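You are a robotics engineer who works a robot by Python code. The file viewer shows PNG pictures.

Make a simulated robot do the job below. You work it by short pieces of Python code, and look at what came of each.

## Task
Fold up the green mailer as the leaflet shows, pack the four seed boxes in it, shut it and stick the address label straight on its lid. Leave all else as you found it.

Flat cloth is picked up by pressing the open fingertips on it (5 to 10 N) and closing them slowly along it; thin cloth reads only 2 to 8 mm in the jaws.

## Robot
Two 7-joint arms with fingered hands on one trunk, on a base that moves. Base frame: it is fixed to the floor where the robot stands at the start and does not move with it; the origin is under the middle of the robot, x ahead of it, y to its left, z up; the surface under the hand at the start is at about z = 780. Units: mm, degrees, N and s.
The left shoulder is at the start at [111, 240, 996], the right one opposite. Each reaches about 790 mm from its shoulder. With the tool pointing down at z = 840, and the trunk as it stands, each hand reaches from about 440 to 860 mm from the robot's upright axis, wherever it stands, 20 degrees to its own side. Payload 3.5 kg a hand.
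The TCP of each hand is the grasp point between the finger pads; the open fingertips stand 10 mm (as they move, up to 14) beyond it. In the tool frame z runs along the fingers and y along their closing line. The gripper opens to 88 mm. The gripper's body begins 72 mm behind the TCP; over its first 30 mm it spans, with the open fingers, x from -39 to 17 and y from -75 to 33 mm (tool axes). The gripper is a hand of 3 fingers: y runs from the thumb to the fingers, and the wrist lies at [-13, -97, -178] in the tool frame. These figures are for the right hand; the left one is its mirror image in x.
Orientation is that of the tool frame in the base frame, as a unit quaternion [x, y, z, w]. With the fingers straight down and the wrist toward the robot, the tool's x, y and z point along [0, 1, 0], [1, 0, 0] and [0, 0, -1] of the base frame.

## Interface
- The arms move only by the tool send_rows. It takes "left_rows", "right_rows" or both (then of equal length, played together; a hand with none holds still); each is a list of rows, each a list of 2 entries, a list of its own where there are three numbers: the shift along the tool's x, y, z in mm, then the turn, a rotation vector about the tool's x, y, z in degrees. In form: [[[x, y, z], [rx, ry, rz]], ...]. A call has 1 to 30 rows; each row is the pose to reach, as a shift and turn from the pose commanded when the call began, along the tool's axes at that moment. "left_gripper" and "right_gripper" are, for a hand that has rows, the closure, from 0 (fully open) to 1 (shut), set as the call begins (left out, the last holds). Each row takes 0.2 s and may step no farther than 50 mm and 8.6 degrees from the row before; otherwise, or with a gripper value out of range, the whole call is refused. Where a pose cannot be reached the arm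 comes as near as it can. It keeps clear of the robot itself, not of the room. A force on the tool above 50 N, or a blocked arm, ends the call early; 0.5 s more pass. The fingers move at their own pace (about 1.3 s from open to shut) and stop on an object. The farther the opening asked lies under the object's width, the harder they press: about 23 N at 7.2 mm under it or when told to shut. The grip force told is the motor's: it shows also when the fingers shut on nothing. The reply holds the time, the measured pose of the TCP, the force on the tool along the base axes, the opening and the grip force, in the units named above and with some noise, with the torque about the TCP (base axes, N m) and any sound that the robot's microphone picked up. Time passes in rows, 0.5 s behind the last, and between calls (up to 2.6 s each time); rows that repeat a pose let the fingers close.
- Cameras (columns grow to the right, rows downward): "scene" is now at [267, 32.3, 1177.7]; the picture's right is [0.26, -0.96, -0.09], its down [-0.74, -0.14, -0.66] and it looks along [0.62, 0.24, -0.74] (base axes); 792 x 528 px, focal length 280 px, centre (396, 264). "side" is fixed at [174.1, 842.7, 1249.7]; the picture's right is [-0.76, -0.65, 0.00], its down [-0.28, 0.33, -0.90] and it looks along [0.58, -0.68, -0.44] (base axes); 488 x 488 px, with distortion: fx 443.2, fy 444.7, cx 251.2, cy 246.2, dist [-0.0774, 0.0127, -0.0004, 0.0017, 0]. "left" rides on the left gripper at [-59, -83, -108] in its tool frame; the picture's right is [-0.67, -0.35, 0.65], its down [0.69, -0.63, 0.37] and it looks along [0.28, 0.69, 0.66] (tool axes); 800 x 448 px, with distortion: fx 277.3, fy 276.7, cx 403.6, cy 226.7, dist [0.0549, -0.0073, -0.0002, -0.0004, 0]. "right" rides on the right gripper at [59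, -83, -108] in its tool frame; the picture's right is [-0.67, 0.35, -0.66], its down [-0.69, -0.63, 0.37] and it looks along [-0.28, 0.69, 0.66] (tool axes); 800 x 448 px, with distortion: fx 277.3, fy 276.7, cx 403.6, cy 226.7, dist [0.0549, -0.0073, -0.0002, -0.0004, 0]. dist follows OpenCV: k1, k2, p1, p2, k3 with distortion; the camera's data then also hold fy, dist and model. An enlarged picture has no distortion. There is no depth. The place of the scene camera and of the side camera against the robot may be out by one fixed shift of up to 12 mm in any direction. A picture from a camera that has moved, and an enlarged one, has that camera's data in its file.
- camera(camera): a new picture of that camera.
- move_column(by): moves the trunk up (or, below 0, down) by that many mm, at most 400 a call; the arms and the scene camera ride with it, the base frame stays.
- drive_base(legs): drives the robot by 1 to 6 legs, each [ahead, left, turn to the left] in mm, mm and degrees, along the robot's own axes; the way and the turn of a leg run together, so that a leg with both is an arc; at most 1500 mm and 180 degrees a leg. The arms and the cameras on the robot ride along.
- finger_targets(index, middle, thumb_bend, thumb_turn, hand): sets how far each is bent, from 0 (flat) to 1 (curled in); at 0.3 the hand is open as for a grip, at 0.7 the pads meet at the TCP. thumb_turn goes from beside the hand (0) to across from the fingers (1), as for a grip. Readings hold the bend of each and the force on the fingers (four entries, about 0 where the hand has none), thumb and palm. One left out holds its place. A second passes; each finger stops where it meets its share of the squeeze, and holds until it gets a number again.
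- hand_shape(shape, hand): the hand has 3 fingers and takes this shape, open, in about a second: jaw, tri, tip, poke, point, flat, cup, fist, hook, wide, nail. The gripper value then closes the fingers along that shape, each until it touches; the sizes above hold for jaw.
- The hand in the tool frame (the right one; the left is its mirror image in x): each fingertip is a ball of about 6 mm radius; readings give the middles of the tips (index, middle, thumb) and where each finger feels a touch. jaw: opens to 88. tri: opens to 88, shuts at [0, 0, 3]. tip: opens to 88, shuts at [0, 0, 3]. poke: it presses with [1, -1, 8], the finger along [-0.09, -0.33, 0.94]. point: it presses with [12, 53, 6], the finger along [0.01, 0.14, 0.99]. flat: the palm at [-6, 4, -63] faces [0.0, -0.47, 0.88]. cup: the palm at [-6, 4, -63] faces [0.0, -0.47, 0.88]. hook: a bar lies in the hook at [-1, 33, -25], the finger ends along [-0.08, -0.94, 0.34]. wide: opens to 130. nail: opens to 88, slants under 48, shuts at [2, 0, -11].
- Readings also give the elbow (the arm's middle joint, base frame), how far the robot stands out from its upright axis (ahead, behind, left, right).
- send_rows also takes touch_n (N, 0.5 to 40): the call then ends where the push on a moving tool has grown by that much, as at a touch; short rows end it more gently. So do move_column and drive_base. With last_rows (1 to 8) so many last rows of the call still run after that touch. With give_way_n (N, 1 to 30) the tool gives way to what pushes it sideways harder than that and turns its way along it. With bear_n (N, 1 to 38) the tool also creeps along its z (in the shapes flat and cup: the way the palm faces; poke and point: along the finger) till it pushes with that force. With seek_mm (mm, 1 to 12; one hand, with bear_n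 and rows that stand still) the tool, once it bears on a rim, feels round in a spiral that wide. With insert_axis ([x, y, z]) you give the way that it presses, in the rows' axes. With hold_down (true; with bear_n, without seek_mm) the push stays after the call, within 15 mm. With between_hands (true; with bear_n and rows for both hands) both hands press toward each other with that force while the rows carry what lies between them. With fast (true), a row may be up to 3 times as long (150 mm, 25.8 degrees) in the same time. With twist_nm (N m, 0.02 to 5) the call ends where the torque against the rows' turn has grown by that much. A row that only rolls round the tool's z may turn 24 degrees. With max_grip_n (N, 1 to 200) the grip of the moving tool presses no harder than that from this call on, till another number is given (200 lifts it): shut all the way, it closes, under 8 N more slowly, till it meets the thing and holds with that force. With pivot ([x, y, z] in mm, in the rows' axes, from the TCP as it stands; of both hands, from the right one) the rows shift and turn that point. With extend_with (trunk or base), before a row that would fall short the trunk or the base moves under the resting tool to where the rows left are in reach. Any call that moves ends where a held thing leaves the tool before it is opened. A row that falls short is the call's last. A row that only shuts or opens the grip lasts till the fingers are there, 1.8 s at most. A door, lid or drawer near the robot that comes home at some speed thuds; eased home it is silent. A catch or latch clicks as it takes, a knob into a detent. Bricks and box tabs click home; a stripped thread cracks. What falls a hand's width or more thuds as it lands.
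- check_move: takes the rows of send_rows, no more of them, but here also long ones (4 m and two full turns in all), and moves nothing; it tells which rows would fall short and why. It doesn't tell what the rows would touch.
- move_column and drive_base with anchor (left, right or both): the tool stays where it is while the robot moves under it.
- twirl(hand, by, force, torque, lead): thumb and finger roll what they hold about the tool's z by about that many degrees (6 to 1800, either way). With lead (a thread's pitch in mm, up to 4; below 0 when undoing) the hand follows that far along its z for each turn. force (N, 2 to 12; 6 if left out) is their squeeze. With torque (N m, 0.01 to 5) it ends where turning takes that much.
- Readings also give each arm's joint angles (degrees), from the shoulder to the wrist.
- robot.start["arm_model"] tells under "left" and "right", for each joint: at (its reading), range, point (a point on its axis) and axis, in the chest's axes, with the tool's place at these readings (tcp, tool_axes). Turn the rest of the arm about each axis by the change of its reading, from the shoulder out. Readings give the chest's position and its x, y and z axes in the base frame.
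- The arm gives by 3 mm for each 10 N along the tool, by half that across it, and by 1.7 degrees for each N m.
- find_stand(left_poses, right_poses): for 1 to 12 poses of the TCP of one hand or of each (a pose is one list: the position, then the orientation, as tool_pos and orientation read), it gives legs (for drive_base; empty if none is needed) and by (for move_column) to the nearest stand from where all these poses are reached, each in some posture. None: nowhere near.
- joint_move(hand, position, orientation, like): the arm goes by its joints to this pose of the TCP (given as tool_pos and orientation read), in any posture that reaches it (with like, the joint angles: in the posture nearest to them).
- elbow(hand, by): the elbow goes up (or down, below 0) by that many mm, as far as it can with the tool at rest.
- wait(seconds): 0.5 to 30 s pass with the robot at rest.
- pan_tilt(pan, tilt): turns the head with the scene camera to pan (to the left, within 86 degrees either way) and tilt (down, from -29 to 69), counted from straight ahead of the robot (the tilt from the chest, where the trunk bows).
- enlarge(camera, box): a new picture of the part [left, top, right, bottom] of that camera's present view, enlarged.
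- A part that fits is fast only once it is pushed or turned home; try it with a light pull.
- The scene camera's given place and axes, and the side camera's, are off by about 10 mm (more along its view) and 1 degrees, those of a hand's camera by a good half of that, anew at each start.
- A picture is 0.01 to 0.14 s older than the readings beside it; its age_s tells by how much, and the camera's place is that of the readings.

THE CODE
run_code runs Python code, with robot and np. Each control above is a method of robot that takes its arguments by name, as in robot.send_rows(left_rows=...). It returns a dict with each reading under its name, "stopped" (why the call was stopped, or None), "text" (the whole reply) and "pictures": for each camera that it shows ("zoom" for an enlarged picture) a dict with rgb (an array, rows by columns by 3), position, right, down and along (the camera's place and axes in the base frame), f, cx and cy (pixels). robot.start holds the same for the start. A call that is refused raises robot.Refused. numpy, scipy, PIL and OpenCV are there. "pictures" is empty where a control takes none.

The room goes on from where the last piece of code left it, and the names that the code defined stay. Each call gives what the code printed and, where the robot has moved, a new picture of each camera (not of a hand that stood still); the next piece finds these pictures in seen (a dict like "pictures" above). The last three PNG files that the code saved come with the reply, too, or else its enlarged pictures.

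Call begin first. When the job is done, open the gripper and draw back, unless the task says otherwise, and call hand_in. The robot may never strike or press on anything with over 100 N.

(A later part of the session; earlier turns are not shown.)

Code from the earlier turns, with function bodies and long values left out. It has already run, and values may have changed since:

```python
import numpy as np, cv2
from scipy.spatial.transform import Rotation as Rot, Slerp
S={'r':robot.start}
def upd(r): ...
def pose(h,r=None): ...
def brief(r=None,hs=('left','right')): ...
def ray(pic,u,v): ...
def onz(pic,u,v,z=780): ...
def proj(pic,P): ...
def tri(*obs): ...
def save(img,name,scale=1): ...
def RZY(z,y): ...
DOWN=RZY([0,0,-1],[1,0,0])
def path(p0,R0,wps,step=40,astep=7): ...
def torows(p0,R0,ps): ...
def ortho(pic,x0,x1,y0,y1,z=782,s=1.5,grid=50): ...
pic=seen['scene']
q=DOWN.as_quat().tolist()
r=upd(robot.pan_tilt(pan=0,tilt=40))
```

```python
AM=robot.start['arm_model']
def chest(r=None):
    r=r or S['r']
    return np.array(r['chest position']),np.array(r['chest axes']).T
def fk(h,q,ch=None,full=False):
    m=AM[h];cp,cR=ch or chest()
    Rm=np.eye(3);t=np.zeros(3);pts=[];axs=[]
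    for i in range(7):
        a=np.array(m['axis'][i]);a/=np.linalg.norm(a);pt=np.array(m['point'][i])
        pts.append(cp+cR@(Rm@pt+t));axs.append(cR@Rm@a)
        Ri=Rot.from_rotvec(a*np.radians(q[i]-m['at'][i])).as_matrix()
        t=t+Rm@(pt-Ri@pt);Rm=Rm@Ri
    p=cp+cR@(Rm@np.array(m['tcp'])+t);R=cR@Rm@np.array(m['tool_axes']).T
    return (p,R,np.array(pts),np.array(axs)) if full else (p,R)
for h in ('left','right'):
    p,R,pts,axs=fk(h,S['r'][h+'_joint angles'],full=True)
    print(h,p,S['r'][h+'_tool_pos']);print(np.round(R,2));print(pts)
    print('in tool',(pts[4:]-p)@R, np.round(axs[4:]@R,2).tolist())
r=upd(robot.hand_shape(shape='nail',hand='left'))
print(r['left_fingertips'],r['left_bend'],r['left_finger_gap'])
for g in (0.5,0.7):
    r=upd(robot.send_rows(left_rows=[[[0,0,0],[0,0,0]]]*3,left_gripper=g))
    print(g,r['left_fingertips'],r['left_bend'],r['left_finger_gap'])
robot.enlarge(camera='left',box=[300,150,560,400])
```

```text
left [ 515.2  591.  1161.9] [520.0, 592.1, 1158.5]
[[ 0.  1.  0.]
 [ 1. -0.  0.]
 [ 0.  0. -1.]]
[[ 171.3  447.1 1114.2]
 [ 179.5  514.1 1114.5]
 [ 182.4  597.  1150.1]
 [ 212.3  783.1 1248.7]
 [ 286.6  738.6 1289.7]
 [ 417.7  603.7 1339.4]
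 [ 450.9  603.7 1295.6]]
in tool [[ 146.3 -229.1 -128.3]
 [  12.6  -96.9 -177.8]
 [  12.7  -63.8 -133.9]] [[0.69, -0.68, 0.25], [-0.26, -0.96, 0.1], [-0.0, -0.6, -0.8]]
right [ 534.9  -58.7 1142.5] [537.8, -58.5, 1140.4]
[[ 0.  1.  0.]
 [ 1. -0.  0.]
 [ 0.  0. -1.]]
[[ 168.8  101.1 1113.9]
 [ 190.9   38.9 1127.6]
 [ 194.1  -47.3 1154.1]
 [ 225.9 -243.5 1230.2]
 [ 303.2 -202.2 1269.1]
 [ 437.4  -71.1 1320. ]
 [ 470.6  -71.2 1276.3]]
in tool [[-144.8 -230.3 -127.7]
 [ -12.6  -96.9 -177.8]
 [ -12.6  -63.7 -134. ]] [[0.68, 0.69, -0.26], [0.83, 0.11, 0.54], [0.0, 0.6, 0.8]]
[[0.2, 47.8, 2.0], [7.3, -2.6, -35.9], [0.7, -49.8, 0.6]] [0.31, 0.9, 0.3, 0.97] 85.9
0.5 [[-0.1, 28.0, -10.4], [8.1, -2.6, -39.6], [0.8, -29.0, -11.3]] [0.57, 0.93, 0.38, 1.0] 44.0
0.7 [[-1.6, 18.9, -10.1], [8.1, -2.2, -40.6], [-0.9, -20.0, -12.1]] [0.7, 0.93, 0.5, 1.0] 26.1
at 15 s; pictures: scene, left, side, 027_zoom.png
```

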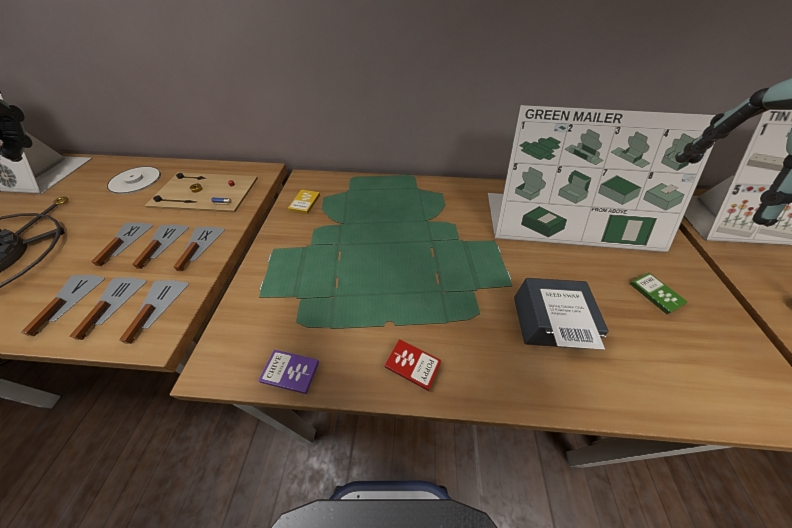

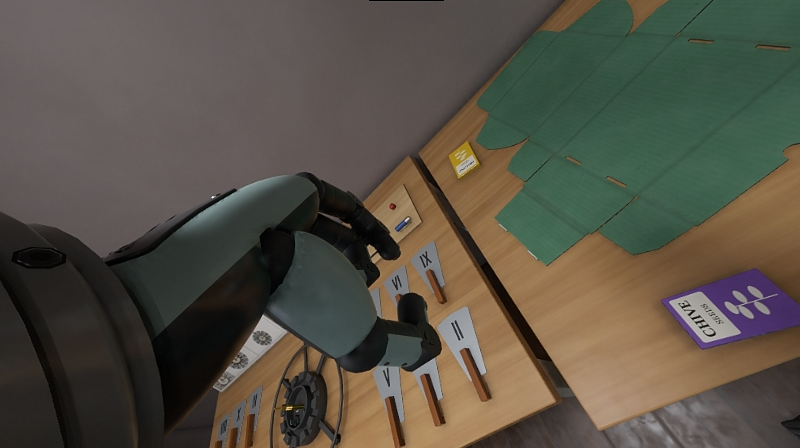

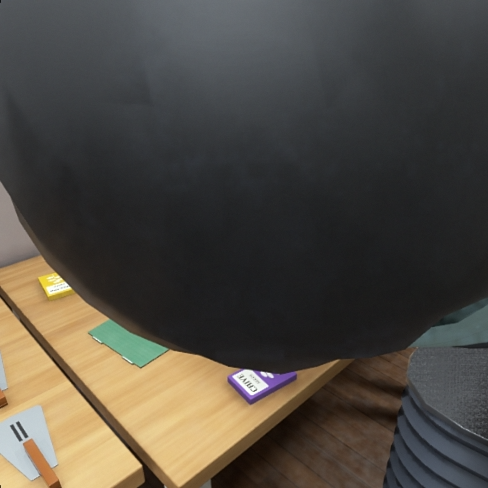

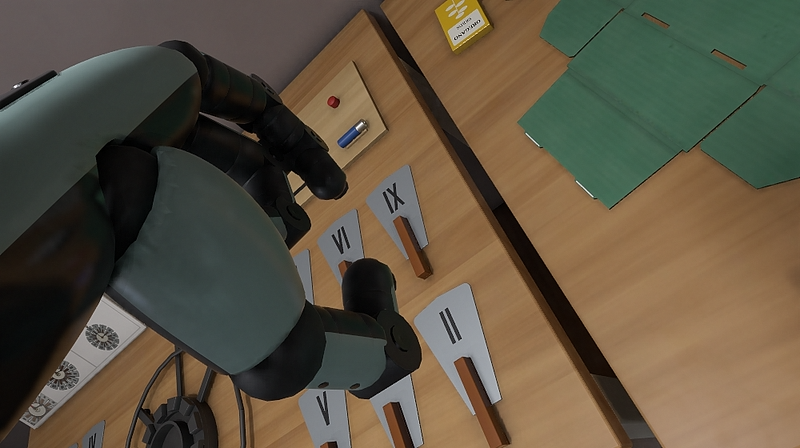

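```python
CMD={}
def base_pose(h,use_cmd=False):
    if use_cmd and h in CMD: return CMD[h]
    return pose(h)
def go(left=None,right=None,step=40,astep=7,cmd=False,check=False,quiet=False,hold=0,**kw):
    """left/right: list of waypoints (p,R[,step]) in base frame"""
    W={h:w for h,w in (('left',left),('right',right)) if w is not None}
    B={h:base_pose(h,cmd is True or (cmd and h in cmd)) for h in W}
    P={h:path(*B[h],W[h],step,astep) for h in W}
    n=max(len(v) for v in P.values())
    for h in P:
        if len(P[h])<n:
            if len(W[h])==1:
                p0,R0=B[h];p1,R1=P[h][-1];rv=(R0.inv()*R1).as_rotvec()
                P[h]=[(p0+(p1-p0)*i/n,R0*Rot.from_rotvec(rv*i/n)) for i in range(1,n+1)]
            else: P[h]+= [P[h][-1]]*(n-len(P[h]))
        P[h]+=[P[h][-1]]*hold
    n+=hold
    if check:
        idx=np.unique(np.linspace(0,n-1,min(n,30)).round().astype(int))
        t=robot.check_move(**{h+'_rows':torows(*B[h],[P[h][i] for i in idx]) for h in P})['text']
        print(t);return t
    for i in range(0,n,30):
        r=upd(robot.send_rows(**{h+'_rows':torows(*B[h],P[h][i:i+30]) for h in P},**kw))
        for h in P:
            B[h]=P[h][min(i+29,n-1)];CMD[h]=B[h] if not r['stopped'] else pose(h)
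        if r['stopped']: break
    extra=[l for l in r['text'].split('\n') if not any(l.startswith(k) for k in ('time_s','left_','right_','trunk travel','robot x','stands out','chest ','head pan'))]
    if not quiet:
        brief(r,tuple(W))
        for h in W:
            e=pose(h)[0]-P[h][-1][0]; a=np.degrees((pose(h)[1].inv()*P[h][-1][1]).magnitude())
            if np.linalg.norm(e)>2.5 or a>1.5: print('   ',h,'off target',e,round(a,1),'deg; joints',r[h+'_joint angles'])
    if extra: print('   #',' | '.join(extra))
    return r
def Rz(d): return Rot.from_euler('z',d,degrees=True)
def Ry(d): return Rot.from_euler('y',d,degrees=True)
def Rx(d): return Rot.from_euler('x',d,degrees=True)
def tips(h,r=None):
    r=r or S['r'];p,R=pose(h,r);return p+R.apply(np.array(r[h+'_fingertips']))
CAL=[]
def snap(cam):
    r=robot.camera(camera=cam);pic=r['pictures'][cam];return pic
def calshot(cam):
    r=upd(robot.wait(seconds=0.5))
    pic=snap(cam);CAL.append((cam,pic));return pic
for c in ('left','right','scene'): calshot(c)
go(left=[([600,470,1020],DOWN)],right=[([600,80,1020],DOWN)],check=True)
go(left=[([600,470,1020],DOWN)],right=[([600,80,1020],DOWN)])
for c in ('left','right'): calshot(c)
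print(S['r']['left_joint angles'],S['r']['right_joint angles'],S['r']['left_elbow'],S['r']['right_elbow'])
```

```text
every row is in reach
left fingertips at the last pose, as now bent (base frame): [[619.0, 468.0, 1029.0], [597.0, 478.0, 1058.0], [580.0, 469.0, 1031.0]]
right fingertips at the last pose, as now bent (base frame): [[649.0, 86.0, 1019.0], [650.0, 72.0, 1018.0], [550.0, 81.0, 1020.0]]
t 18.1 stopped: None
  left p [598.6, 469.2, 1021.3] z [-0.0, 0.0, -1.0] y [1.0, -0.01, -0.0] F [0.0, -0.5, 0.5] gap 26.0 g 0.1 ff [0.1, 0.0, 0.0, 0.0, 0.1, 0.0]
  right p [600.2, 79.7, 1021.8] z [0.0, -0.0, -1.0] y [1.0, 0.0, 0.0] F [0.2, 0.4, -0.6] gap 87.8 g 0.0 ff [0.0, 0.0, 0.0, 0.0, 0.0, 0.0]
   # left joints allow a turn about the tool's z of: [80.0, -20.0] | right joints allow a turn about the tool's z of: [340.0, -30.0]
[-28.3, 146.8, 44.2, 119.6, 98.3, -51.9, 92.2] [85.1, 75.0, -56.5, 126.6, -144.2, 100.5, -139.1] [322.5, 669.2, 1323.8] [380.8, -192.3, 1166.6]
at 19 s; pictures: scene, right, left, side
```

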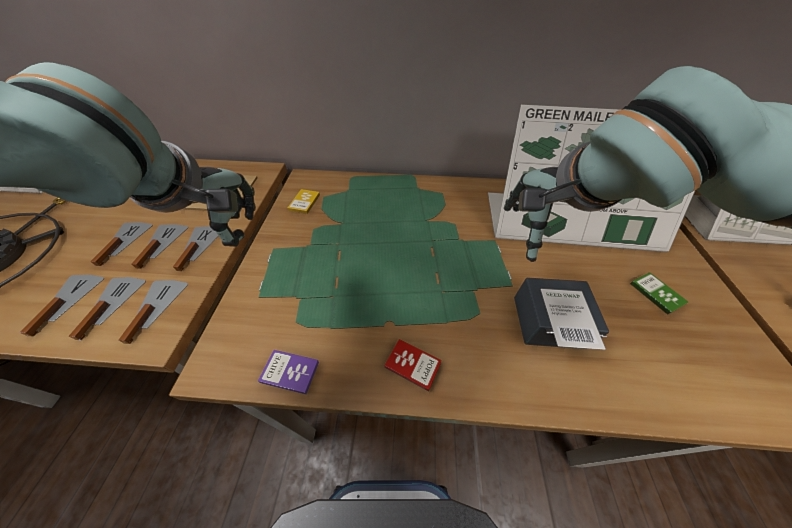

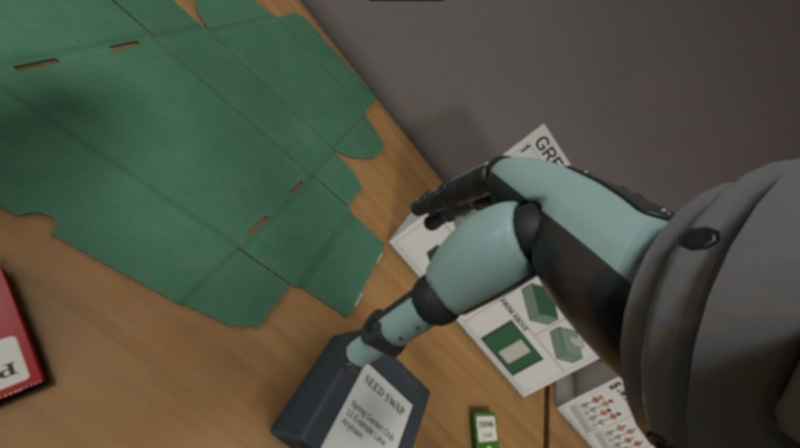

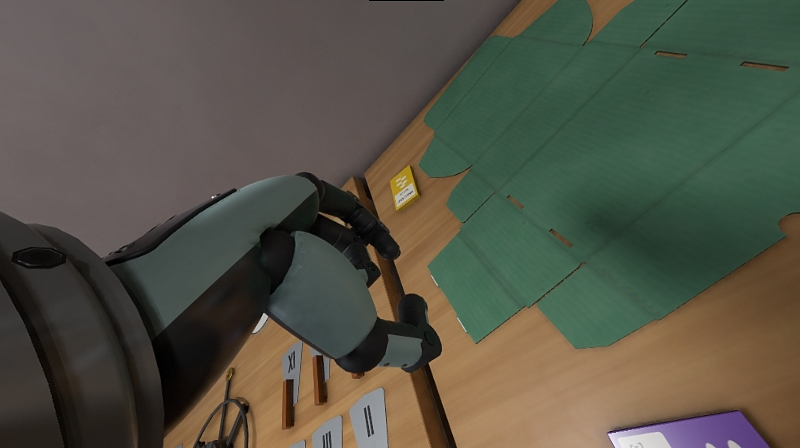

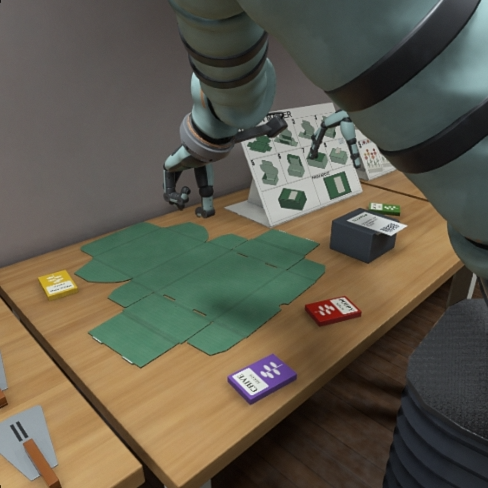

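```python
from scipy.optimize import least_squares
def ik(h,p,R,q0=None,ch=None,w=0.02,qpref=None):
    m=AM[h];rng=np.array(m['range']);q0=np.array(q0 if q0 is not None else S['r'][h+'_joint angles'],float)
    q0=np.clip(q0,rng[:,0]+3.1,rng[:,1]-3.1);qp=q0 if qpref is None else np.array(qpref)
    Rm=R.as_matrix()
    def f(q):
        pp,RR=fk(h,q,ch)
        return np.r_[pp-p,200*Rot.from_matrix(RR@Rm.T).as_rotvec(),w*(q-qp)]
    s=least_squares(f,q0,bounds=(rng[:,0]+3,rng[:,1]-3),max_nfev=60)
    return s.x,np.linalg.norm(s.fun[:6])
upd(robot.hand_shape(shape='jaw',hand='left'))
seq=[(([640,480,960],Rz(-35)*DOWN),([640,70,960],Rz(35)*DOWN)),
     (([760,450,980],Rz(-60)*DOWN),([740,110,980],Rz(60)*DOWN)),
     (([600,440,920],Rz(-10)*Ry(-20)*DOWN),([600,110,940],Rz(10)*Ry(-20)*DOWN))]
for L,Rr in seq:
    t=go(left=[L],right=[Rr],check=True)
    if 'every row' not in t: break
    go(left=[L],right=[Rr])
    for c in ('left','right'): calshot(c)
    print(S['r']['left_joint angles'],S['r']['right_joint angles'],S['r']['left_elbow'],S['r']['right_elbow'])
save(np.vstack([np.hstack([CAL[i][1]['rgb'],CAL[i+1][1]['rgb']]) for i in range(5,len(CAL),2)]),'c.png')
```

```text
every row is in reach
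left fingertips at the last pose, as now bent (base frame): [[677.0, 449.0, 956.0], [684.0, 461.0, 955.0], [600.0, 509.0, 958.0]]
right fingertips at the last pose, as now bent (base frame): [[677.0, 103.0, 957.0], [686.0, 92.0, 956.0], [599.0, 42.0, 958.0]]
t 22.4 stopped: None
  left p [640.2, 481.3, 958.0] z [0.0, -0.0, -1.0] y [0.82, -0.57, 0.0] F [-0.6, 0.4, 0.6] gap 82.1 g 0.1 ff [0.1, 0.0, 0.0, 0.0, 0.1, 0.0]
  right p [640.1, 70.3, 959.4] z [-0.0, -0.0, -1.0] y [0.82, 0.58, -0.0] F [0.1, -0.2, 0.0] gap 87.9 g 0.0 ff [0.0, 0.0, 0.0, 0.0, 0.0, 0.1]
   # left joints allow a turn about the tool's z of: [40.0, 0.0] | right joints allow a turn about the tool's z of: [360.0, 0.0]
[-54.5, 142.4, 56.6, 104.2, 112.1, -31.1, 23.3] [86.0, 78.9, -72.8, 112.6, -112.7, 57.1, -172.2] [354.6, 706.2, 1257.9] [369.2, -204.4, 1167.7]
left hand would fall short: row 2, 3, 4 (row 2: joint 1, 2 at its end (1 is at the shoulder); short by 27.0 mm and 5.0 degrees; another posture of the arm reaches the last pose; with extend_with the robot looks for a place from which the rows are in reach)
right hand would fall short: row 1, 2, 3, 4 (row 1: joint 7 at its end (1 is at the shoulder); short by 16.0 mm and 4.0 degrees; another posture of the arm reaches the last pose; with extend_with the robot looks for a place from which the rows are in reach)
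left fingertips at the last pose, as now bent (base frame): [[780.0, 407.0, 977.0], [794.0, 410.0, 977.0], [736.0, 492.0, 979.0]]
right fingertips at the last pose, as now bent (base frame): [[760.0, 155.0, 978.0], [773.0, 149.0, 977.0], [715.0, 67.0, 979.0]]
at 23 s; pictures: scene, right, left, side, c.png
```

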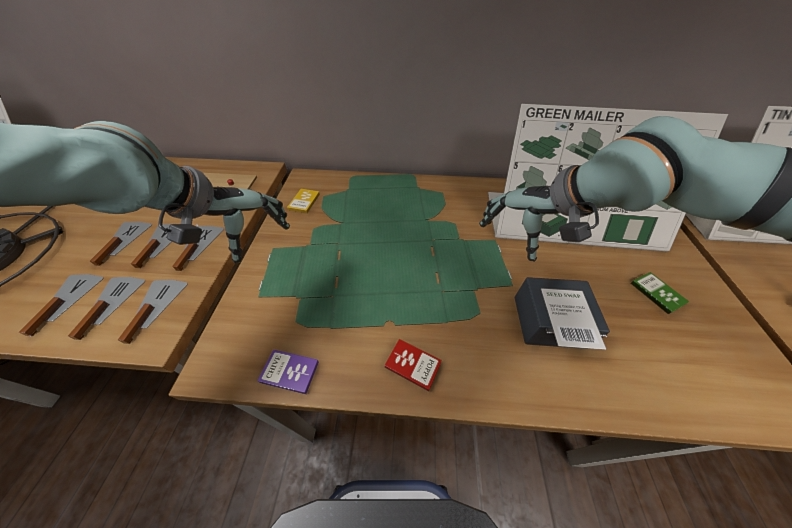

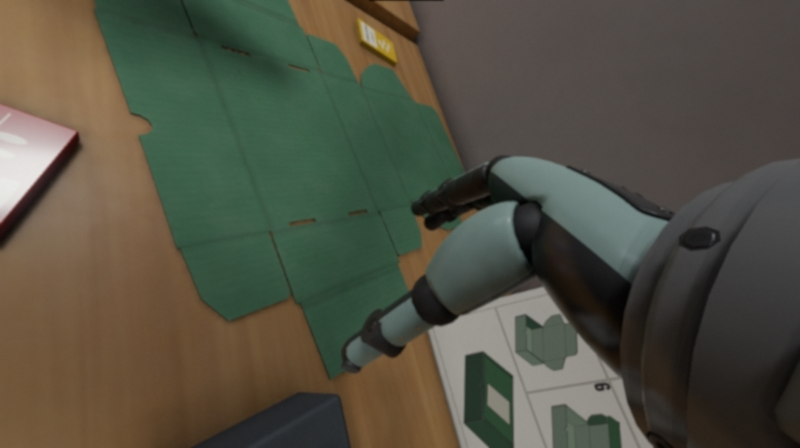

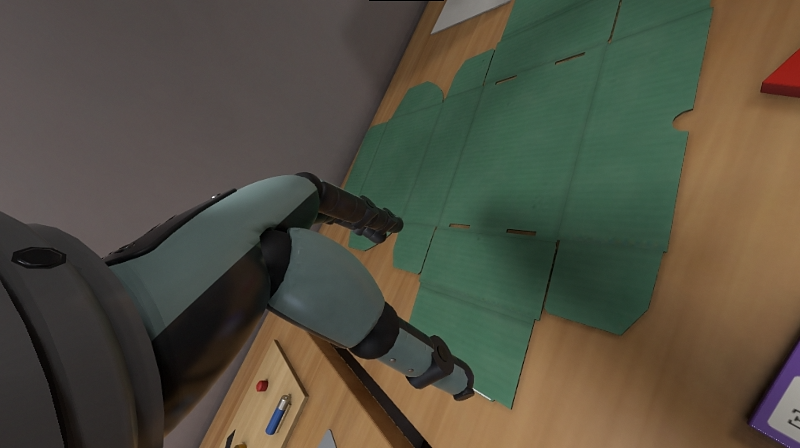

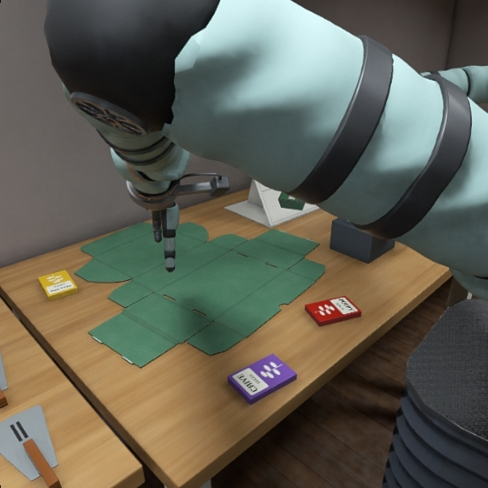

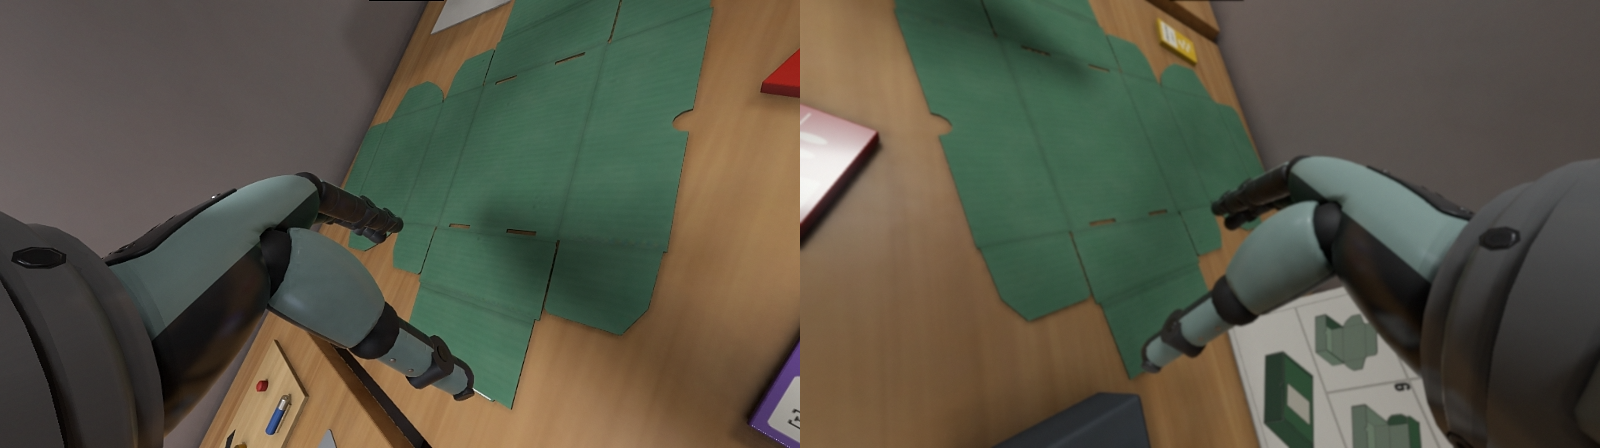

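```python
def fkq(h,q,ch=None):
    m=AM[h];cp,cR=ch or chest()
    Rm=np.eye(3);t=np.zeros(3);pts=np.zeros((7,3));axs=np.zeros((7,3))
    for i in range(7):
        a=m['_a'][i];pt=m['_p'][i];K=m['_K'][i];th=np.radians(q[i]-m['at'][i])
        pts[i]=Rm@pt+t;axs[i]=Rm@a
        Ri=np.eye(3)+np.sin(th)*K+(1-np.cos(th))*m['_K2'][i]
        t=t+Rm@(pt-Ri@pt);Rm=Rm@Ri
    return cp+cR@(Rm@m['_t']+t),cR@Rm@m['_T'],pts@cR.T+cp,axs@cR.T
for h in AM:
    m=AM[h];a=np.array(m['axis']);a/=np.linalg.norm(a,axis=1)[:,None];m['_a']=a;m['_p']=np.array(m['point']);m['_t']=np.array(m['tcp']);m['_T']=Rot.from_matrix(np.array(m['tool_axes']).T).as_matrix()
    m['_K']=[np.array([[0,-x[2],x[1]],[x[2],0,-x[0]],[-x[1],x[0],0]]) for x in a];m['_K2']=[K@K for K in m['_K']]
def ik(h,p,R,q0=None,ch=None,it=60,center=0.05):
    m=AM[h];rng=np.array(m['range']);q=np.array(q0 if q0 is not None else S['r'][h+'_joint angles'],float)
    ch=ch or chest();Rm=R.as_matrix();mid=rng.mean(1);half=(rng[:,1]-rng[:,0])/2
    for k in range(it):
        pp,RR,pts,axs=fkq(h,q,ch)
        e=np.r_[p-pp,200*Rot.from_matrix(Rm@RR.T).as_rotvec()]
        J=np.vstack([np.cross(axs,pp-pts).T,200*axs.T])
        Jp=J.T@np.linalg.inv(J@J.T+25*np.eye(6))
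        g=-((q-mid)/half)**5*center*(k<it-8)
        dq=Jp@e+(np.eye(7)-Jp@J)@g*3
        dq*=min(1,0.35/max(1e-9,np.abs(dq).max()))
        q=np.clip(q+np.degrees(dq),rng[:,0]+1,rng[:,1]-1)
    pp,RR,pts,axs=fkq(h,q,ch)
    err=np.linalg.norm(np.r_[p-pp,200*Rot.from_matrix(Rm@RR.T).as_rotvec()])
    return q,err,pts
def margin(h,q):
    rng=np.array(AM[h]['range']);return min((q-rng[:,0]).min(),(rng[:,1]-q).min())
def sols(h,p,R,n=16,ch=None,show=True):
    rng=np.array(AM[h]['range']);rs=np.random.RandomState(0);out=[]
    for i in range(n):
        q0=rng[:,0]+(rng[:,1]-rng[:,0])*(0.15+0.7*rs.rand(7))
        q,e,pts=ik(h,np.array(p,float),R,q0,ch)
        if e<2 and all(np.abs(q-o[0]).max()>25 for o in out): out.append((q,margin(h,q),pts))
    out.sort(key=lambda o:-o[1])
    if show:
        for q,mg,pts in out: print(h,np.round(q),'margin',round(mg),'elbow',np.round(pts[3]),'fore',np.round(pts[4]),'wrist',np.round(pts[5]))
    return out
import time
t0=time.time()
for yaw in (-45,0,45,90):
    print('yaw in',yaw)
    sols('left',[700,380,800],Rz(-yaw)*DOWN);sols('right',[700,170,800],Rz(yaw)*DOWN)
print(time.time()-t0)
```

```text
yaw in -45
left [ 108.   26. -120.   79. -128.   79.  -73.] margin 27 elbow [ 498.  504. 1161.] fore [ 556.  449. 1108.] wrist [623. 320. 978.]
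left [  68.   26.  -57.   79.   69. -126.  146.] margin 26 elbow [459. 557. 982.] fore [527. 489. 971.] wrist [623. 320. 978.]
left [  51.    4.  -22.   78.  117.  129. -155.] margin 17 elbow [399. 483. 899.] fore [480. 433. 907.] wrist [622. 320. 978.]
left [  48.   -9.   -6.   78.    6. -120.  100.] margin 14 elbow [372. 429. 889.] fore [459. 391. 899.] wrist [623. 320. 978.]
right [  68.   24.  -56.   78.   68. -126.  144.] margin 28 elbow [456.  -4. 979.] fore [524.  62. 969.] wrist [623. 230. 978.]
right [ 108.   25. -120.   78. -127.   78.  -73.] margin 27 elbow [ 495.   47. 1159.] fore [ 554.  101. 1107.] wrist [623. 230. 978.]
right [  52.    4.  -23.   77.  118.  129. -154.] margin 18 elbow [399.  66. 902.] fore [480. 116. 909.] wrist [623. 230. 978.]
right [  49.   -9.   -7.   77.    6. -120.  100.] margin 14 elbow [373. 118. 891.] fore [460. 157. 901.] wrist [623. 230. 978.]
yaw in 0
left [ 52.  29. -39.  92.  49. -96.  80.] margin 52 elbow [411. 601. 929.] fore [486. 541. 932.] wrist [603. 393. 978.]
left [ 78.  45. -79.  93.  61. -75. 100.] margin 51 elbow [ 464.  632. 1056.] fore [ 526.  564. 1027.] wrist [603. 393. 978.]
left [  42.    6.  -13.   91.   31. -102.   56.] margin 29 elbow [365. 511. 869.] fore [451. 473. 887.] wrist [603. 393. 978.]
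left [ 101.   42. -113.   92. -146.   55.  -95.] margin 18 elbow [ 487.  590. 1152.] fore [ 543.  533. 1098.] wrist [603. 393. 978.]
left [ 41. -16.  11.  91. 131.  96. 152.] margin 7 elbow [336. 408. 872.] fore [430. 396. 890.] wrist [603. 393. 978.]
left [  47.   22.  -30.   91.  163.   99. -168.] margin 1 elbow [395. 576. 902.] fore [474. 522. 912.] wrist [603. 393. 978.]
right [ 78.  43. -79.  91.  61. -75. 100.] margin 53 elbow [ 462.  -81. 1054.] fore [ 524.  -14. 1025.] wrist [603. 157. 978.]
right [ 53.  28. -41.  91.  50. -95.  80.] margin 51 elbow [412. -52. 932.] fore [486.   8. 934.] wrist [603. 157. 978.]
right [  43.    6.  -14.   90.   31. -101.   57.] margin 29 elbow [365.  37. 871.] fore [452.  75. 888.] wrist [603. 157. 978.]
right [ 102.   40. -113.   91. -145.   54.  -95.] margin 19 elbow [ 485.  -38. 1152.] fore [ 542.   18. 1099.] wrist [603. 157. 978.]
right [ 42. -17.  10.  90. 131.  95. 153.] margin 6 elbow [336. 140. 874.] fore [430. 152. 891.] wrist [603. 157. 978.]
right [  48.   21.  -31.   90.  163.   99. -168.] margin 1 elbow [394. -25. 903.] fore [473.  28. 913.] wrist [603. 157. 978.]
yaw in 45
left [ 52.  33. -34.  84.  74. -76.  16.] margin 56 elbow [410. 624. 940.] fore [495. 581. 940.] wrist [640. 457. 978.]
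left [  44.    8.   -2.   84.   60. -100.    4.] margin 31 elbow [378. 522. 879.] fore [471. 503. 894.] wrist [640. 457. 978.]
left [  52.   35.  -35.   84. -147.   75.  155.] margin 17 elbow [411. 628. 945.] fore [496. 583. 943.] wrist [640. 457. 978.]
left [ 112.   38. -138.   85.   47.    2.   77.] margin 9 elbow [ 487.  563. 1197.] fore [ 554.  534. 1134.] wrist [640. 457. 978.]
left [  99.   48. -113.   85.  -98.   18. -164.] margin 8 elbow [ 477.  621. 1148.] fore [ 546.  579. 1097.] wrist [640. 458. 978.]
left [ 113.   38. -139.   85. -120.   -3. -113.] margin 8 elbow [ 487.  560. 1198.] fore [ 554.  532. 1135.] wrist [640. 457. 978.]
left [ 51. -18.  33.  84. 145. 110.  90.] margin 5 elbow [370. 400. 900.] fore [465. 410. 909.] wrist [640. 457. 978.]
right [ 53.  33. -35.  83.  74. -75.  16.] margin 56 elbow [410. -75. 942.] fore [495. -31. 941.] wrist [641.  93. 978.]
right [ 45.   8.  -3.  83.  60. -99.   4.] margin 31 elbow [378.  25. 881.] fore [471.  45. 895.] wrist [641.  93. 978.]
right [  54.   34.  -37.   83. -146.   74.  155.] margin 17 elbow [411. -78. 946.] fore [496. -33. 944.] wrist [640.  93. 978.]
right [ 113.   36. -139.   84.   43.    3.   81.] margin 8 elbow [ 485.  -11. 1196.] fore [ 552.   17. 1134.] wrist [640.  93. 978.]
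right [ 113.   36. -140.   84. -121.   -4. -110.] margin 7 elbow [ 485.   -6. 1198.] fore [ 552.   21. 1135.] wrist [640.  93. 978.]
right [  98.   47. -112.   84.  -97.   20. -166.] margin 6 elbow [ 475.  -73. 1144.] fore [ 544.  -30. 1094.] wrist [640.  93. 978.]
right [ 52. -18.  32.  83. 145. 109.  91.] margin 5 elbow [369. 147. 901.] fore [464. 138. 910.] wrist [640.  93. 978.]
yaw in 90
left [  68.   35.  -50.   59. -106.   82.   91.] margin 57 elbow [ 457.  605. 1005.] fore [548. 580. 987.] wrist [713. 477. 978.]
left [ 63.  30. -37.  59. 112. -91. -38.] margin 52 elbow [449. 592. 980.] fore [541. 568. 967.] wrist [713. 477. 978.]
left [  90.   41. -100.   60.  -49.   56.   85.] margin 47 elbow [ 484.  600. 1101.] fore [ 570.  575. 1066.] wrist [713. 477. 978.]
left [  58.    6.   11.   59.   82. -123.  -34.] margin 29 elbow [430. 498. 931.] fore [526. 491. 927.] wrist [713. 477. 978.]
left [  66.   -9.   44.   59.   55. -134.  -44.] margin 14 elbow [431. 429. 950.] fore [526. 434. 943.] wrist [713. 477. 978.]
left [ 70. -12.  57.  60. 123. 134.  30.] margin 11 elbow [434. 409. 965.] fore [529. 419. 955.] wrist [713. 477. 978.]
left [  88.  -16.   97.   60.    3. -123.  -74.] margin 7 elbow [ 449.  374. 1028.] fore [ 541.  390. 1006.] wrist [713. 477. 978.]
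left [ 106.   31. -141.   59. -147.  -53.  -93.] margin 6 elbow [ 497.  539. 1157.] fore [ 580.  526. 1112.] wrist [713. 477. 978.]
right [  69.   34.  -51.   58. -106.   82.   91.] margin 56 elbow [ 456.  -54. 1005.] fore [547. -28. 988.] wrist [713.  73. 978.]
right [ 64.  29. -37.  58. 112. -91. -39.] margin 52 elbow [448. -40. 980.] fore [541. -17. 967.] wrist [713.  73. 978.]
right [  90.   40. -100.   58.  -49.   57.   85.] margin 47 elbow [ 482.  -48. 1099.] fore [ 568.  -24. 1065.] wrist [713.  73. 978.]
right [  59.    5.   11.   57.   80. -123.  -35.] margin 28 elbow [430.  52. 934.] fore [525.  59. 929.] wrist [713.  73. 978.]
right [  66.   -8.   42.   58.   56. -133.  -44.] margin 15 elbow [430. 114. 951.] fore [525. 110. 943.] wrist [713.  73. 978.]
right [ 71. -13.  58.  58. 123. 133.  31.] margin 10 elbow [433. 138. 969.] fore [528. 130. 958.] wrist [713.  73. 978.]
right [  88.  -17.   95.   58.    3. -122.  -74.] margin 6 elbow [ 447.  171. 1027.] fore [ 539.  157. 1005.] wrist [713.  73. 978.]
right [ 106.   30. -141.   58. -147.  -54.  -92.] margin 6 elbow [ 494.   11. 1154.] fore [ 578.   25. 1110.] wrist [713.  73. 978.]
5.4553751945495605
at 23 s; pictures: none, as the robot has not moved
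```

```python
GOOD=[60,35,-50,88,65,-80,50]
go(left=[([620,500,1080],Rz(-25)*DOWN)],right=[([620,50,1080],Rz(20)*DOWN)])
def jm(h,p,R,like=GOOD):
    q,e,pts=ik(h,np.array(p,float),R,like)
    print('plan',np.round(q),round(e,1),'elbow',pts[3])
    r=upd(robot.joint_move(hand=h,position=list(map(float,p)),orientation=R.as_quat().tolist(),like=q.tolist()))
    brief(r,(h,));print(r[h+'_joint angles'],r[h+'_elbow']);CMD.pop(h,None);return r
for h,p,R in (('left',[660,500,1050],Rz(-30)*DOWN),('right',[640,60,1050],Rz(30)*DOWN)):
    try: jm(h,p,R)
    except robot.Refused as e: print('refused',e)
```

```text
t 25.4 stopped: None
  left p [621.7, 498.9, 1081.8] z [-0.0, -0.0, -1.0] y [0.91, -0.42, -0.0] F [-0.1, 0.3, 0.5] gap 82.1 g 0.1 ff [0.1, 0.0, 0.0, 0.1, 0.0, 0.1]
  right p [621.4, 50.4, 1080.7] z [-0.0, 0.0, -1.0] y [0.94, 0.34, -0.0] F [-0.6, 0.3, -0.5] gap 87.9 g 0.1 ff [0.1, 0.1, 0.0, 0.1, 0.0, 0.0]
    left off target [ 1.7 -1.1  1.8] 0.1 deg; joints [-34.8, 135.4, 55.9, 105.8, 124.9, -52.8, 35.6]
   # left joints allow a turn about the tool's z of: [50.0, -60.0] | right joints allow a turn about the tool's z of: [360.0, 0.0]
plan [ 73.  72. -37. 105. 109. -90.  45.] 0.0 elbow [ 386.8  743.4 1125.7]
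t 28.5 stopped: None
  left p [658.9, 499.7, 1049.6] z [0.0, 0.0, -1.0] y [0.86, -0.5, 0.0] F [-0.2, -0.2, 0.2] gap 82.1 g 0.1 ff [0.1, 0.1, 0.0, 0.0, 0.0, 0.0]
[71.7, 71.7, -36.0, 105.7, 108.4, -90.5, 46.1] [385.4, 744.4, 1127.4]
plan [ 73.  72. -38. 109. 108. -90.  49.] 0.0 elbow [ 379.9 -198.5 1130.3]
t 32.9 stopped: None
  right p [639.6, 60.3, 1050.7] z [-0.0, 0.0, -1.0] y [0.87, 0.5, -0.0] F [-0.7, 0.6, 0.1] gap 87.9 g 0.1 ff [0.1, 0.0, 0.0, 0.1, 0.0, 0.1]
[74.6, 73.9, -39.9, 110.3, 108.6, -87.9, 49.7] [372.6, -203.4, 1137.2]
at 33 s; pictures: scene, right, left, side
```

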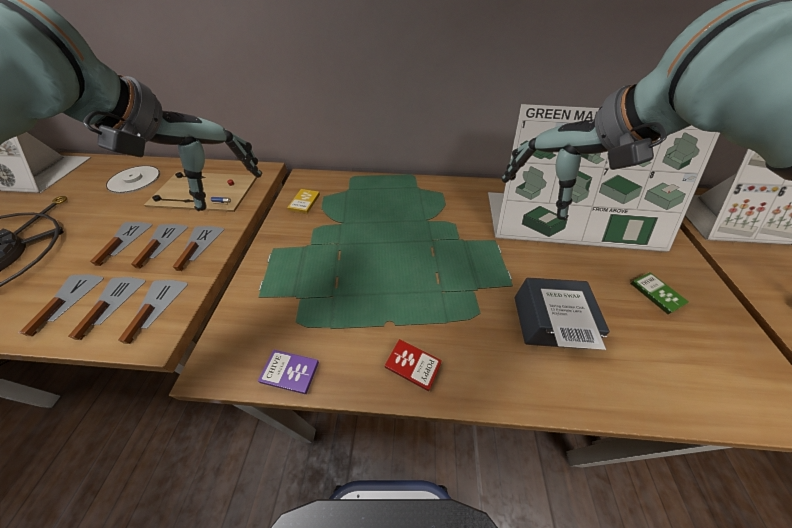

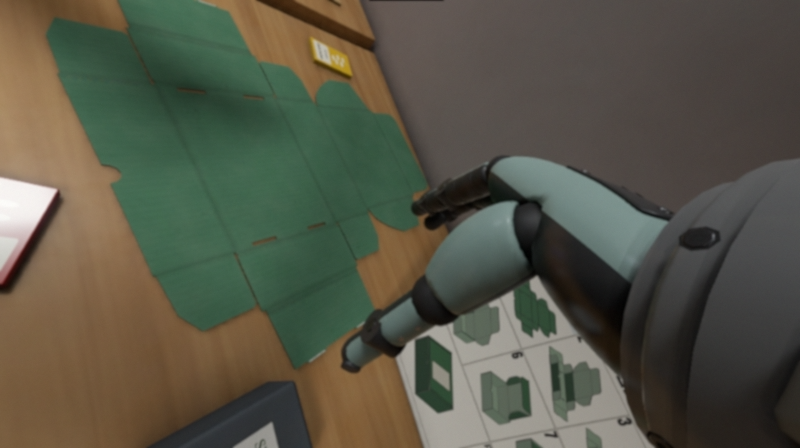

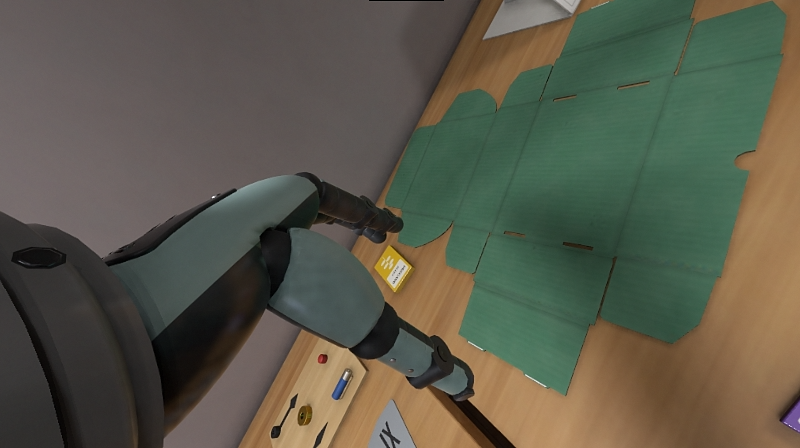

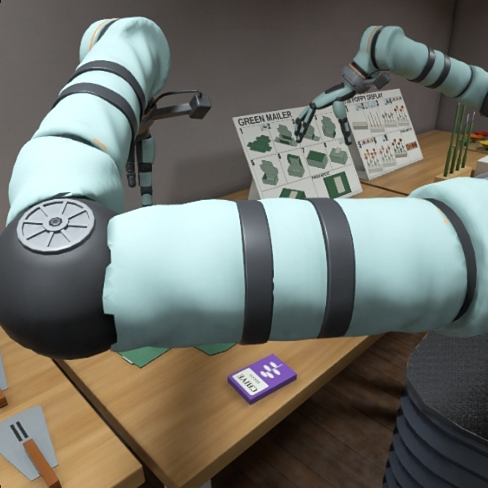

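```python
for c in ('left','right'): calshot(c)
seq=[(([770,450,980],Rz(-65)*DOWN),([730,130,980],Rz(65)*DOWN)),
     (([600,440,920],Rz(-10)*Ry(-20)*DOWN),([600,130,940],Rz(10)*Ry(-20)*DOWN)),
     (([600,400,900],Rz(0)*Ry(10)*DOWN),([600,150,920],Rz(0)*Ry(10)*DOWN))]
for L,Rr in seq:
    t=go(left=[L],right=[Rr],check=True)
    if 'every row' not in t: continue
    go(left=[L],right=[Rr])
    for c in ('left','right'): calshot(c)
    print(S['r']['left_joint angles'],S['r']['right_joint angles'],S['r']['left_elbow'],S['r']['right_elbow'])
print(len(CAL))
```

```text
every row is in reach
left fingertips at the last pose, as now bent (base frame): [[786.0, 406.0, 974.0], [800.0, 408.0, 975.0], [750.0, 495.0, 977.0]]
right fingertips at the last pose, as now bent (base frame): [[746.0, 176.0, 979.0], [759.0, 171.0, 978.0], [709.0, 85.0, 980.0]]
t 35.5 stopped: None
  left p [771.6, 449.0, 980.8] z [-0.0, -0.0, -1.0] y [0.42, -0.91, 0.0] F [0.2, 0.1, -0.5] gap 82.1 g 0.1 ff [0.0, 0.0, 0.0, 0.1, 0.0, 0.1]
  right p [730.4, 128.6, 979.1] z [-0.0, -0.0, -1.0] y [0.42, 0.91, -0.0] F [-0.5, -0.2, -0.1] gap 87.9 g 0.0 ff [0.1, 0.1, 0.0, 0.0, 0.1, 0.0]
   # left joints allow a turn about the tool's z of: [20.0, -150.0] | right joints allow a turn about the tool's z of: [160.0, -50.0]
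[79.4, 42.9, -35.7, 57.9, 117.0, -95.1, -11.3] [77.1, 46.4, -40.0, 73.2, 116.7, -90.8, -2.2] [471.5, 626.7, 1085.3] [457.9, -103.0, 1079.5]
every row is in reach
left fingertips at the last pose, as now bent (base frame): [[643.0, 428.0, 931.0], [649.0, 441.0, 934.0], [554.0, 449.0, 902.0]]
right fingertips at the last pose, as now bent (base frame): [[645.0, 145.0, 956.0], [649.0, 131.0, 956.0], [554.0, 124.0, 923.0]]
t 38.8 stopped: None
  left p [598.9, 441.3, 919.2] z [0.33, -0.05, -0.94] y [0.93, -0.17, 0.34] F [0.1, 0.1, 0.7] gap 82.1 g 0.0 ff [0.0, 0.0, 0.0, 0.0, 0.0, 0.1]
  right p [599.0, 132.1, 941.4] z [0.34, 0.07, -0.94] y [0.92, 0.16, 0.35] F [-0.3, -0.9, 0.2] gap 87.9 g 0.0 ff [0.0, 0.0, 0.0, 0.0, 0.0, 0.1]
    right off target [-1.   2.1  1.4] 0.5 deg; joints [49.0, 55.5, -39.7, 136.6, 51.8, -99.4, 94.1]
   # left joints allow a turn about the tool's z of: [300.0, -80.0] | right joints allow a turn about the tool's z of: [40.0, -310.0]
[40.0, 56.8, -34.6, 136.5, 47.7, -93.6, 87.4] [49.0, 55.5, -39.7, 136.6, 52.0, -99.4, 94.0] [341.6, 735.8, 980.0] [367.7, -169.7, 996.8]
every row is in reach
left fingertips at the last pose, as now bent (base frame): [[646.0, 394.0, 888.0], [650.0, 408.0, 888.0], [552.0, 399.0, 908.0]]
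right fingertips at the last pose, as now bent (base frame): [[649.0, 154.0, 909.0], [650.0, 140.0, 908.0], [552.0, 150.0, 927.0]]
t 41.9 stopped: None
  left p [598.6, 399.6, 900.3] z [-0.18, 0.0, -0.98] y [0.98, 0.0, -0.18] F [0.2, -0.3, 0.5] gap 82.1 g 0.0 ff [0.1, 0.0, 0.1, 0.1, 0.0, 0.0]
  right p [601.3, 149.7, 918.7] z [-0.17, -0.0, -0.98] y [0.98, -0.0, -0.17] F [0.3, 0.5, 0.3] gap 87.9 g 0.0 ff [0.0, 0.1, 0.0, 0.0, 0.1, 0.0]
   # left joints allow a turn about the tool's z of: [130.0, -90.0] | right joints allow a turn about the tool's z of: [90.0, -130.0]
[61.1, 45.6, -42.9, 117.2, 90.4, -124.4, 110.0] [66.8, 47.8, -46.2, 116.4, 93.7, -122.2, 110.8] [428.6, 661.0, 1006.7] [433.4, -119.1, 1035.5]
15
at 43 s; pictures: scene, right, left, side
```

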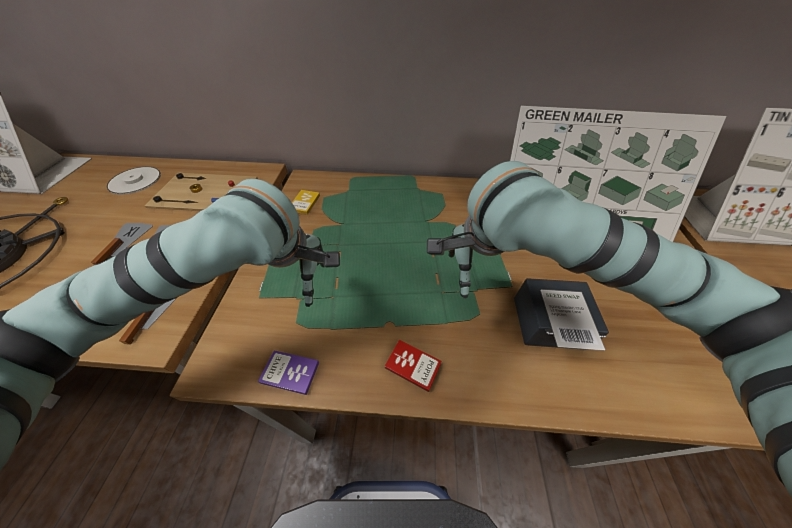

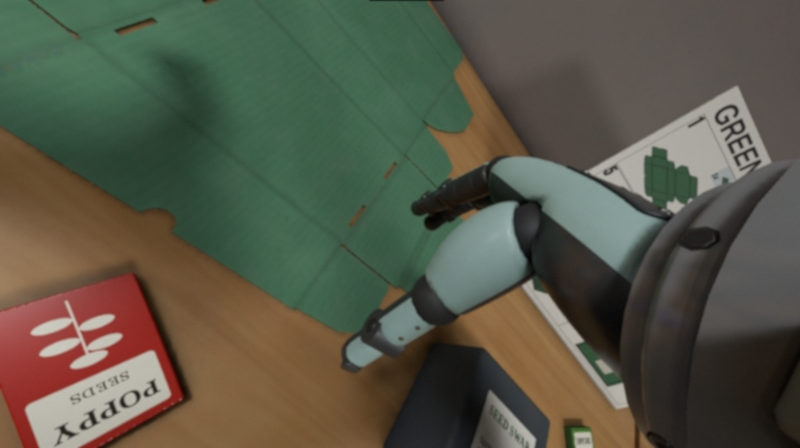

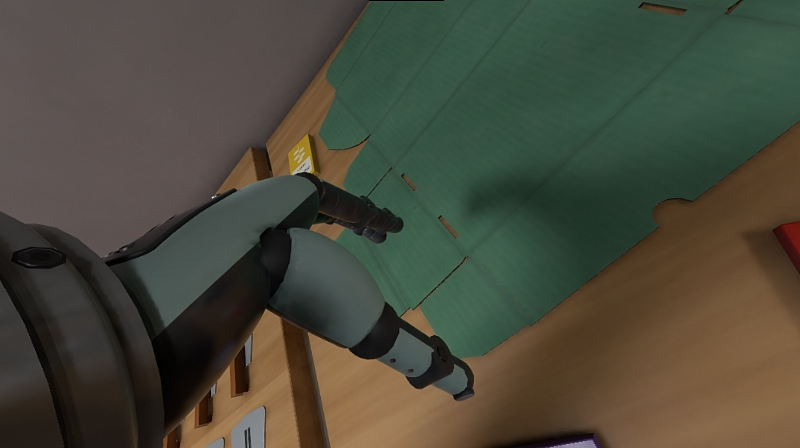

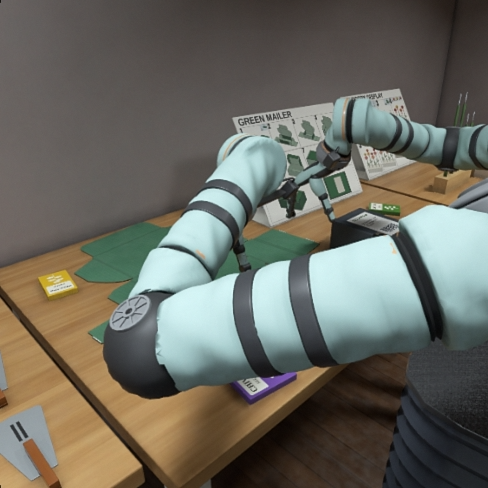

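```python
upd(robot.hand_shape(shape='point',hand='left'));upd(robot.hand_shape(shape='point',hand='right'))
r=S['r'];print(r['left_fingertips'],r['left_bend'],r['right_fingertips'],r['right_bend'])
def tp(h,P,R,f=0,off=None):
    """TCP pose that puts fingertip f at P"""
    t=np.array(S['r'][h+'_fingertips'][f]) if off is None else np.array(off)
    return (np.array(P,float)-R.apply(t),R)
RL=Rz(-30)*DOWN;RR=Rz(30)*DOWN
go(left=[tp('left',[715,350,805],RL)],right=[tp('right',[530,110,805],RR)])
for h,P,R in (('left',[715,350,775],RL),('right',[530,110,775],RR)):
    r=go(**{h:[tp(h,P,R)]},step=1.5,touch_n=2)
    print(h,tips(h)[0])
    r=upd(robot.wait(seconds=0.6));print(h,tips(h)[0],r[h+'_wrist_force'],r[h+'_finger forces'])
```

```text
[[-11.8, 52.4, 0.2], [8.1, -5.9, -48.0], [-14.8, 25.6, -22.9]] [0.29, 1.0, 0.98, 0.87] [[10.8, 53.4, 0.2], [-7.9, -6.9, -43.0], [15.9, 29.4, -22.8]] [0.28, 0.96, 0.99, 0.59]
t 47.8 stopped: None
  left p [677.9, 385.4, 806.4] z [0.0, 0.0, -1.0] y [0.87, -0.49, -0.0] F [0.2, 0.0, -0.8] gap 80.7 g 0.0 ff [0.0, 0.0, 0.0, 0.0, 0.1, 0.1]
  right p [488.6, 72.0, 807.2] z [-0.0, -0.0, -1.0] y [0.86, 0.5, -0.0] F [-0.1, -0.5, -0.1] gap 0.0 g 0.0 ff [0.0, 0.0, 0.0, 0.0, 0.1, 0.1]
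    left off target [ 2.4 -1.   1.2] 0.4 deg; joints [50.0, 38.1, -39.3, 96.5, 63.5, -78.8, 44.7]
    right off target [-0.6 -1.9  2. ] 0.3 deg; joints [20.2, 65.1, -32.0, 138.0, 58.4, -74.9, 56.1]
   # left joints allow a turn about the tool's z of: [110.0, -120.0] | right joints allow a turn about the tool's z of: [90.0, -280.0]
t 51.4 stopped: stopped in row 15 (left hand): the force on the tool changed by as much as was asked; the commanded pose now lies on the row's line, as far along as the tool got
  left p [676.4, 386.4, 787.3] z [0.0, -0.01, -1.0] y [0.86, -0.5, 0.01] F [-0.4, -0.4, 1.6] gap 0.0 g 0.0 ff [1.7, 0.0, 0.1, 0.0, 0.1, 0.1]
    left off target [ 0.9 -0.  12.1] 0.4 deg; joints [48.2, 37.6, -39.8, 95.1, 61.3, -75.4, 42.2]
   # left joints allow a turn about the tool's z of: [110.0, -130.0] | stopped in row 15 (left hand): the force on the tool changed by as much as was asked; the commanded pose now lies on the row's line, as far along as the tool got
left [717.  350.  787.4]
left [717.  350.1 787.3] [-1.0, -1.3, 1.1] [1.8, 0.0, 0.0, 0.1, 0.1, 0.0]
t 56.1 stopped: stopped in row 18 (right hand): the force on the tool changed by as much as was asked; the commanded pose now lies on the row's line, as far along as the tool got
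  right p [489.0, 73.8, 783.7] z [0.0, 0.0, -1.0] y [0.87, 0.5, 0.0] F [-0.7, 0.1, 0.6] gap 0.0 g 0.1 ff [1.7, 0.1, 0.1, 0.0, 0.0, 0.0]
    right off target [-0.2 -0.1  8.5] 0.1 deg; joints [18.5, 62.3, -33.9, 135.1, 53.9, -72.4, 53.8]
   # right joints allow a turn about the tool's z of: [100.0, -280.0] | stopped in row 18 (right hand): the force on the tool changed by as much as was asked; the commanded pose now lies on the row's line, as far along as the tool got
right [529.8 109.9 783.6]
right [528.6 110.4 784.3] [0.2, -0.3, 0.6] [1.6, 0.0, 0.0, 0.0, 0.0, 0.1]
at 57 s; pictures: scene, right, left, side
```

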